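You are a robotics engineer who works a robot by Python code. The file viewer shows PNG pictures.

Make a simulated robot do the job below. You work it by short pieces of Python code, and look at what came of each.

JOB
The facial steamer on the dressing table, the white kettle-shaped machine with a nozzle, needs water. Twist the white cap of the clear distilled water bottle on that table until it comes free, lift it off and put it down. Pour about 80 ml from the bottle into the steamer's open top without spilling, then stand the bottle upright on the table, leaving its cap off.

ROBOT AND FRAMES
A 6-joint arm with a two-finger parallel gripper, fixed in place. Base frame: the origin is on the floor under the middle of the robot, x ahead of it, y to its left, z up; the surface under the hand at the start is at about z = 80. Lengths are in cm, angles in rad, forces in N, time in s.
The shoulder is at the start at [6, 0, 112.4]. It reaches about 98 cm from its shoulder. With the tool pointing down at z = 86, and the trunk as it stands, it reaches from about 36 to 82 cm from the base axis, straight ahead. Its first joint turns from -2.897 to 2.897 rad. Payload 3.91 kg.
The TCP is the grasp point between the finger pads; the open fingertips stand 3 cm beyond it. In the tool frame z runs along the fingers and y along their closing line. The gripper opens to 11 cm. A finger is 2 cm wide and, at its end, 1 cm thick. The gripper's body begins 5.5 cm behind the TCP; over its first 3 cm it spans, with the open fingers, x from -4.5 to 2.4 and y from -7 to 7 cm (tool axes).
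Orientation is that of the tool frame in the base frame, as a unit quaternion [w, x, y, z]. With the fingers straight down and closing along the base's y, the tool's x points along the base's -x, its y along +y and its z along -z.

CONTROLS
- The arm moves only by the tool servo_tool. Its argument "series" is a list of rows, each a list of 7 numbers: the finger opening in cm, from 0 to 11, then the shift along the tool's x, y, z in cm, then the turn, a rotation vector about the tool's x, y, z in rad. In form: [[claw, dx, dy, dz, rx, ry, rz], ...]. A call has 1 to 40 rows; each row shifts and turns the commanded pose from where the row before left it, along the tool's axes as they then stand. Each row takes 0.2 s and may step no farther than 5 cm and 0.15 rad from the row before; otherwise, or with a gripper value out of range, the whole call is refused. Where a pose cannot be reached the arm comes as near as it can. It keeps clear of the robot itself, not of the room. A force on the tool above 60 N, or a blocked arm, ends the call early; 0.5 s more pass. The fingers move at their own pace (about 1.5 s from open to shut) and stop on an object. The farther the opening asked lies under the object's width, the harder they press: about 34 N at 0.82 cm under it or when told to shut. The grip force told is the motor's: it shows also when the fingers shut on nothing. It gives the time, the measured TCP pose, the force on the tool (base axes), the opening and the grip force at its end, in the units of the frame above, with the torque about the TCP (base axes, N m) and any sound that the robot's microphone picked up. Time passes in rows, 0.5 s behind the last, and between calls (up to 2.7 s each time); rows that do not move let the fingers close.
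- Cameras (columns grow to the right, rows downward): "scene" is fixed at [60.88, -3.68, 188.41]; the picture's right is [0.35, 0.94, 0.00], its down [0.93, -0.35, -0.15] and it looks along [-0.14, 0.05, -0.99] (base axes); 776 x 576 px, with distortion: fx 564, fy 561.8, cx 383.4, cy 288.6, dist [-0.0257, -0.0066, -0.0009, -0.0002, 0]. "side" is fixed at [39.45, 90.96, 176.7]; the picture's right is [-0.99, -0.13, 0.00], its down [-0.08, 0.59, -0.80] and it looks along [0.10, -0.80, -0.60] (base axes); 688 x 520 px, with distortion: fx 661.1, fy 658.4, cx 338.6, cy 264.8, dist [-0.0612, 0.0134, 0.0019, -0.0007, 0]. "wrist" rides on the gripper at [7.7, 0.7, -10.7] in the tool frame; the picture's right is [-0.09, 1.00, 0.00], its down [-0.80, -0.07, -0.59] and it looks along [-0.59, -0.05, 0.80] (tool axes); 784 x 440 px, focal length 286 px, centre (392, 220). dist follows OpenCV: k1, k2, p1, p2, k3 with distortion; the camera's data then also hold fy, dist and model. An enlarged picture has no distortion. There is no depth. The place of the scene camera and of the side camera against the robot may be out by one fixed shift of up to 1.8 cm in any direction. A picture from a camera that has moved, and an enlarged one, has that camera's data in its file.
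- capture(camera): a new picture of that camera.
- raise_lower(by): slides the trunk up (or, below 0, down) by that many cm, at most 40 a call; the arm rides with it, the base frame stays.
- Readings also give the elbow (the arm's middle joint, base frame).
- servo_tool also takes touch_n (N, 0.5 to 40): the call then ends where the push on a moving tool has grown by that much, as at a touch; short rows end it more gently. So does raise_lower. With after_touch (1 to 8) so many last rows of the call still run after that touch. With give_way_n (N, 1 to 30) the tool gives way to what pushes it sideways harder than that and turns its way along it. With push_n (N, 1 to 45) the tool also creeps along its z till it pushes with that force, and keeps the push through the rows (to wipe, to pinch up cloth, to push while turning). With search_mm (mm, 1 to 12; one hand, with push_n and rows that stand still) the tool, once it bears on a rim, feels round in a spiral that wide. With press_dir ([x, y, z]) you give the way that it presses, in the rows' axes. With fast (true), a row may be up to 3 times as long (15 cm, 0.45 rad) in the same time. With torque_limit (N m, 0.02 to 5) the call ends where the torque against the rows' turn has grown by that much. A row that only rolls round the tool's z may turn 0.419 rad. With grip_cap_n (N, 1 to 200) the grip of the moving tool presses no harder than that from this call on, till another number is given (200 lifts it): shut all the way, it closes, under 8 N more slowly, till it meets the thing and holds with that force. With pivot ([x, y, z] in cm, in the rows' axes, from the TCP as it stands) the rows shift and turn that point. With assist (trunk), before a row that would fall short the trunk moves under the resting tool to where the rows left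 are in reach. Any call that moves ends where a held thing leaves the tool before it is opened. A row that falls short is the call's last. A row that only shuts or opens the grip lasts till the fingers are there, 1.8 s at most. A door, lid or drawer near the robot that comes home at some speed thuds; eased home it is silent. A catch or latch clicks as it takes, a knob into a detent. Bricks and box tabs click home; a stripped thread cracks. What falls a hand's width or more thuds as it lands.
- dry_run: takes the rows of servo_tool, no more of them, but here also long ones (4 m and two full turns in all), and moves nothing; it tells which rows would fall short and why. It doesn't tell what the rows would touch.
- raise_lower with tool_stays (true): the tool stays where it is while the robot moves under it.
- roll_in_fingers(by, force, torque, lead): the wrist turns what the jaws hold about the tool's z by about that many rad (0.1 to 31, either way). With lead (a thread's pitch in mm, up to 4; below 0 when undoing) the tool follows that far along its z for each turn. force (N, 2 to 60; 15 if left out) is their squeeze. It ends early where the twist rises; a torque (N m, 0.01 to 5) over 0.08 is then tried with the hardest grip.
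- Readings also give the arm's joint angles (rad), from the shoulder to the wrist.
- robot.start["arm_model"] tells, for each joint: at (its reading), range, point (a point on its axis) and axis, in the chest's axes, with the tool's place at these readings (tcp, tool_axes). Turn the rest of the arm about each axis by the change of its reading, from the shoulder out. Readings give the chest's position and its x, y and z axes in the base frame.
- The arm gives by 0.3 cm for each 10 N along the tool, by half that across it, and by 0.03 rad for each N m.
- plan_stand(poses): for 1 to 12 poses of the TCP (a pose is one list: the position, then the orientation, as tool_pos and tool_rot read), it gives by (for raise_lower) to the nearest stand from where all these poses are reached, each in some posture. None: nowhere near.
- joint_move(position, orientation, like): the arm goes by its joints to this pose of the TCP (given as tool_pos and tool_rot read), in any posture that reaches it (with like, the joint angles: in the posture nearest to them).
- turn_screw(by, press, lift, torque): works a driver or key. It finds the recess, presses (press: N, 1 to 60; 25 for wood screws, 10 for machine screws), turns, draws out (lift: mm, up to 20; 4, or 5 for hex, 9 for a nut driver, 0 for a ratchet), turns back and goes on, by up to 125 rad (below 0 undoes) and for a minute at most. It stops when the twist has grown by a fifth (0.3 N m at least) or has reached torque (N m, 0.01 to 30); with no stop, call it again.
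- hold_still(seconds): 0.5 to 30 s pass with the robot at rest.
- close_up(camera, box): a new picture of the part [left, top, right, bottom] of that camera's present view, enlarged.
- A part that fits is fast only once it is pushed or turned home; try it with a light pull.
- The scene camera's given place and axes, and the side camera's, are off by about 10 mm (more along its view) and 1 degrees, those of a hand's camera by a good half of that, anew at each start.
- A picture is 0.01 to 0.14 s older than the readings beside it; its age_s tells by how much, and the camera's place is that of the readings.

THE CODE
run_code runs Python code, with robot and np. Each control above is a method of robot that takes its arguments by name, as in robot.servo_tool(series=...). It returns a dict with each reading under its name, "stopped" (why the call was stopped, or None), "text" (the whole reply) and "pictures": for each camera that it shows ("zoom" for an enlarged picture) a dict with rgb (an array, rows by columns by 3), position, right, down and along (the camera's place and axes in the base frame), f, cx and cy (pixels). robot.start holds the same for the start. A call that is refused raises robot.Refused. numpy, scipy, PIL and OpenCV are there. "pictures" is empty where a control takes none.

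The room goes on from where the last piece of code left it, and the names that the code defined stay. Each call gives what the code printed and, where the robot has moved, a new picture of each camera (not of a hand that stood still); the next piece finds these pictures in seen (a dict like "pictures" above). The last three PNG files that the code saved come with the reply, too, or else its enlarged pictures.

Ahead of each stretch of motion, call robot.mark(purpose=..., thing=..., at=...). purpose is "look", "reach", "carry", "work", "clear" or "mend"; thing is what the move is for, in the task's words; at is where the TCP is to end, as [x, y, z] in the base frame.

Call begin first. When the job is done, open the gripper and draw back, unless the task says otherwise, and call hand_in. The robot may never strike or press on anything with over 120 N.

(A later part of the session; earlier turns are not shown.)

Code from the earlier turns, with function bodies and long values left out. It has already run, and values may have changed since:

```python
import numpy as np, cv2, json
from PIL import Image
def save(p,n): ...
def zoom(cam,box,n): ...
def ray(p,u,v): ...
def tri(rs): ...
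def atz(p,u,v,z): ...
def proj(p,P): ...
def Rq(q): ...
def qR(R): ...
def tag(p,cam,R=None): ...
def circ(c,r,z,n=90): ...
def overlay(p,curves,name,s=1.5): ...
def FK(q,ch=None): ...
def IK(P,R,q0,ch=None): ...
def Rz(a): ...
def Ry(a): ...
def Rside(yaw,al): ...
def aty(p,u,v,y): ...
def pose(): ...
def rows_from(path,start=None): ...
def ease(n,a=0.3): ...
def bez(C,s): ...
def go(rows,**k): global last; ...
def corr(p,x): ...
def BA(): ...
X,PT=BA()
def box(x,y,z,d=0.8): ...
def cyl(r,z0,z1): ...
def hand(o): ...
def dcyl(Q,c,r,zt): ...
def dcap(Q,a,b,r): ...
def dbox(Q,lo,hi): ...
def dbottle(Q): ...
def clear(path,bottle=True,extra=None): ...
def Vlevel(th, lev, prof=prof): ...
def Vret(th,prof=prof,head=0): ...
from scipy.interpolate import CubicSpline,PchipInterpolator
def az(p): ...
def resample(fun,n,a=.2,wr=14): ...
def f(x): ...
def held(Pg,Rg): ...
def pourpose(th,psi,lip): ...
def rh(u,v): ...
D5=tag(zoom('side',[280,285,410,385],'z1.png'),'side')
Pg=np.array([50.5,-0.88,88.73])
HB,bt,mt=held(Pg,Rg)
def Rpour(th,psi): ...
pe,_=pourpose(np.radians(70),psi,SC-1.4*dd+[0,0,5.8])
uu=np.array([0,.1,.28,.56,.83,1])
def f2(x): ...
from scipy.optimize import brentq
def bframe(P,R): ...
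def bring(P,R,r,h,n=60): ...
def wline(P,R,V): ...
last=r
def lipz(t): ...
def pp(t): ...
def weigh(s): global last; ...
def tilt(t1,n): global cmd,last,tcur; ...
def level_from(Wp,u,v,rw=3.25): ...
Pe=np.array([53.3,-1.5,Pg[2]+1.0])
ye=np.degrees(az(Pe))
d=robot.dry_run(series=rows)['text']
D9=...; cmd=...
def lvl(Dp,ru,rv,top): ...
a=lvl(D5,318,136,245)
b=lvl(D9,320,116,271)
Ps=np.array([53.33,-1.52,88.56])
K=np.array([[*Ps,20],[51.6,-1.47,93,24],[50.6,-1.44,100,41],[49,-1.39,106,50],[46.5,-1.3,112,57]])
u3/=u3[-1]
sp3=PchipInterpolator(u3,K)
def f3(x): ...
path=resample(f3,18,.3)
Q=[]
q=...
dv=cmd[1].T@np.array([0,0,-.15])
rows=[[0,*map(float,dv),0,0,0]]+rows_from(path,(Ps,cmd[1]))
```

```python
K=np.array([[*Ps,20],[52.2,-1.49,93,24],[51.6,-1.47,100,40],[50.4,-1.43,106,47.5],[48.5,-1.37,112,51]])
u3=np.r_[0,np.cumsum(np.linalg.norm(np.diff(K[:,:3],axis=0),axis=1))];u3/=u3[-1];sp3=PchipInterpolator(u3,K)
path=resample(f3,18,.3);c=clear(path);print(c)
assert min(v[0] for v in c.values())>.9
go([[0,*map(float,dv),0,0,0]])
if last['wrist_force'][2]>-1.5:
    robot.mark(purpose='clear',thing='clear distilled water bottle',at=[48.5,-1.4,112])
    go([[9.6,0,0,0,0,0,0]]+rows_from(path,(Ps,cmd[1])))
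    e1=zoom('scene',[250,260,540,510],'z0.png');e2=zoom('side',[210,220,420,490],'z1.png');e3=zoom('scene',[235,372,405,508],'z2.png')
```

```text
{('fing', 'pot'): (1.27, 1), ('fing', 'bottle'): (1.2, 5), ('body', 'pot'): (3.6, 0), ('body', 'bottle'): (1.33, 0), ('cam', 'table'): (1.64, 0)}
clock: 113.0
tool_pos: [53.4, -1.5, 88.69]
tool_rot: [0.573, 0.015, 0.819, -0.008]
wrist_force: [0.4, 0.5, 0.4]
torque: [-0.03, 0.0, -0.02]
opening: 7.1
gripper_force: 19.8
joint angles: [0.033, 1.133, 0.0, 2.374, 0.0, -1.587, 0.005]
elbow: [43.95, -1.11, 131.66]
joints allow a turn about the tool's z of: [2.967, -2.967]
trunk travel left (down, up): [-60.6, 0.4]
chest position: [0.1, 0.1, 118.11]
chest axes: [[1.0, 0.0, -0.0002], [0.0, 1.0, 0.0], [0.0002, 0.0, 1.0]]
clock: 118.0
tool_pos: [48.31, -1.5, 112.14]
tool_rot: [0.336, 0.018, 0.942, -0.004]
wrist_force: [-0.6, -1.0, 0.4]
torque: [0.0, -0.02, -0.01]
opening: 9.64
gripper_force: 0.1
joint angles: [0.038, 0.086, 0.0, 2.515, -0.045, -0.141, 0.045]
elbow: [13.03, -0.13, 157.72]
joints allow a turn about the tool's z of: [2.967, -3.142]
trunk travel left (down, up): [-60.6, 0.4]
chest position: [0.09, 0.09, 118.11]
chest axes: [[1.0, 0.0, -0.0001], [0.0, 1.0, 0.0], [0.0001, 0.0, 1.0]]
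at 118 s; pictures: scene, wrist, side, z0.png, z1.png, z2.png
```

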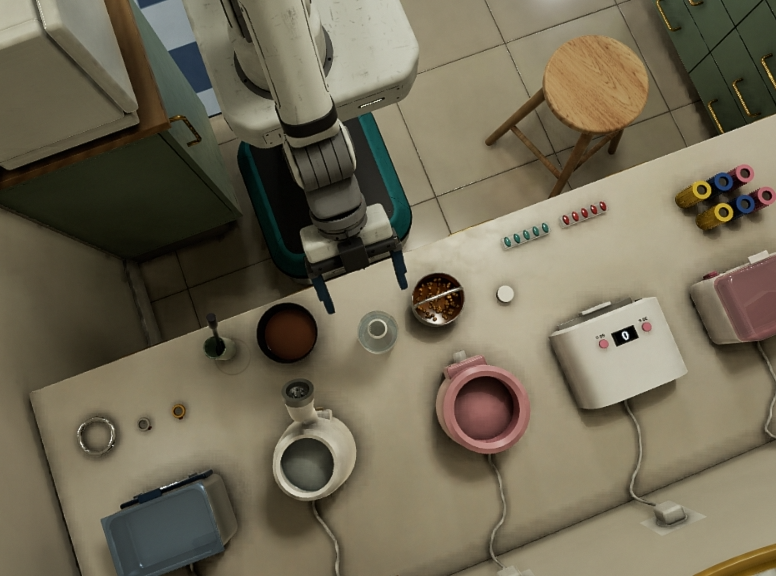

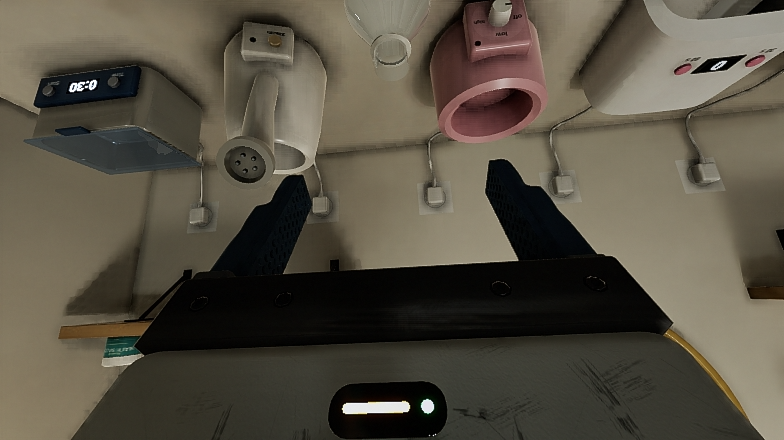

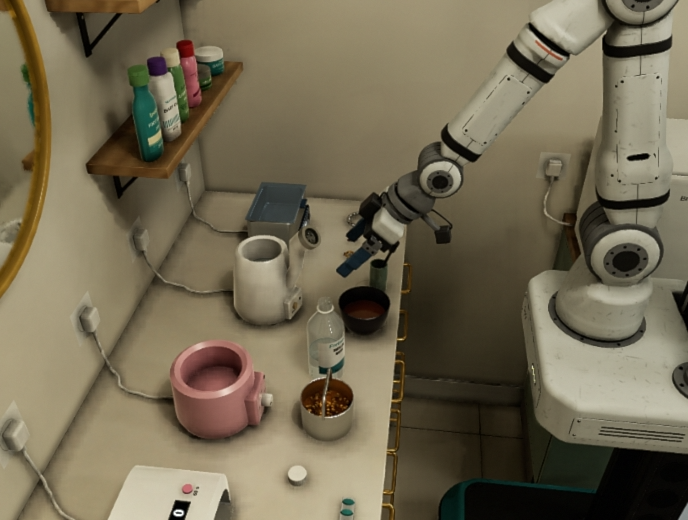

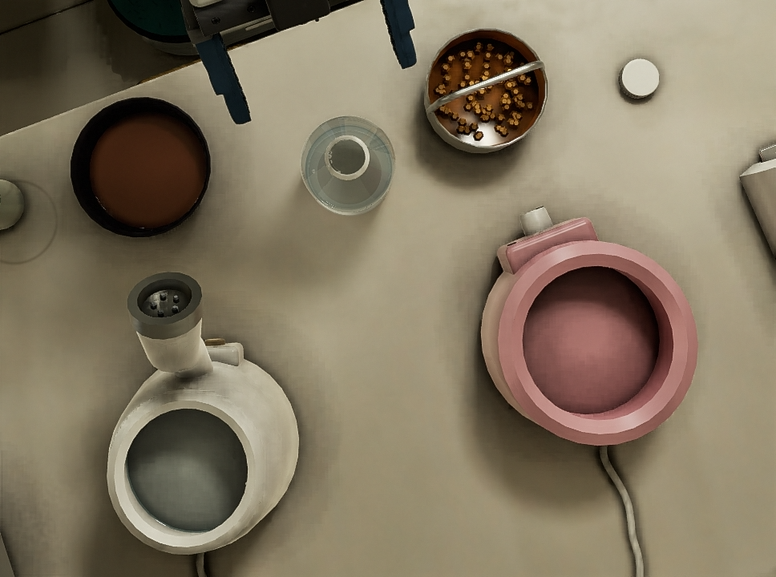

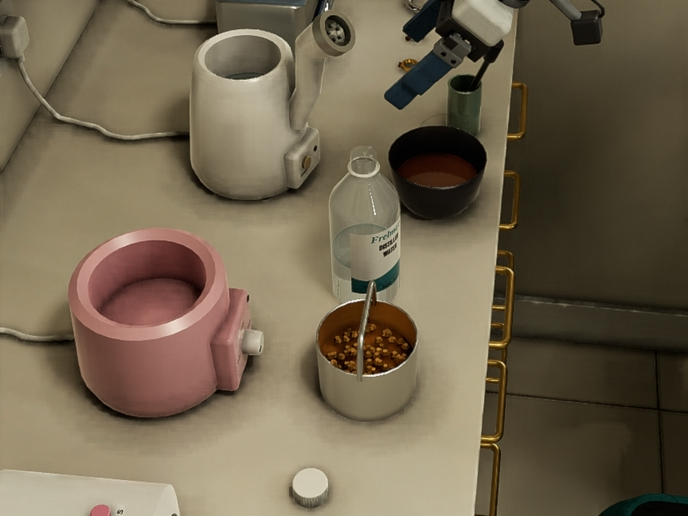

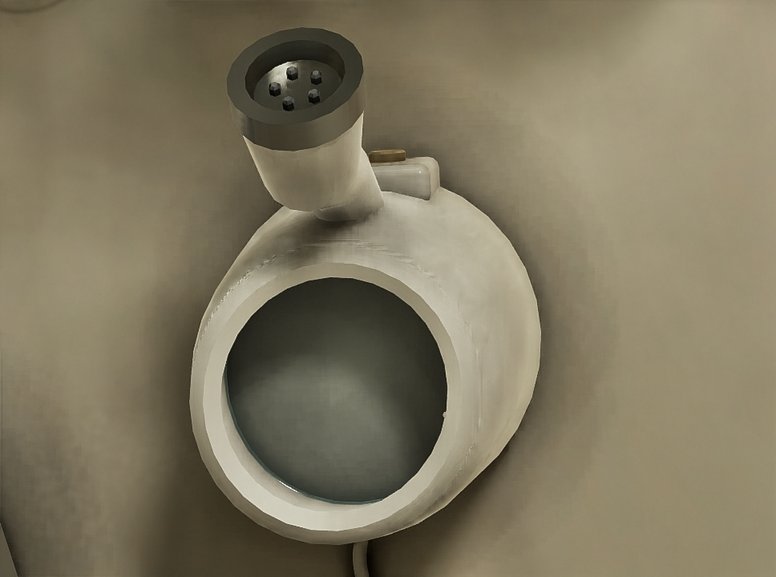

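Request:
hand_in()

```text
Handed in.
```

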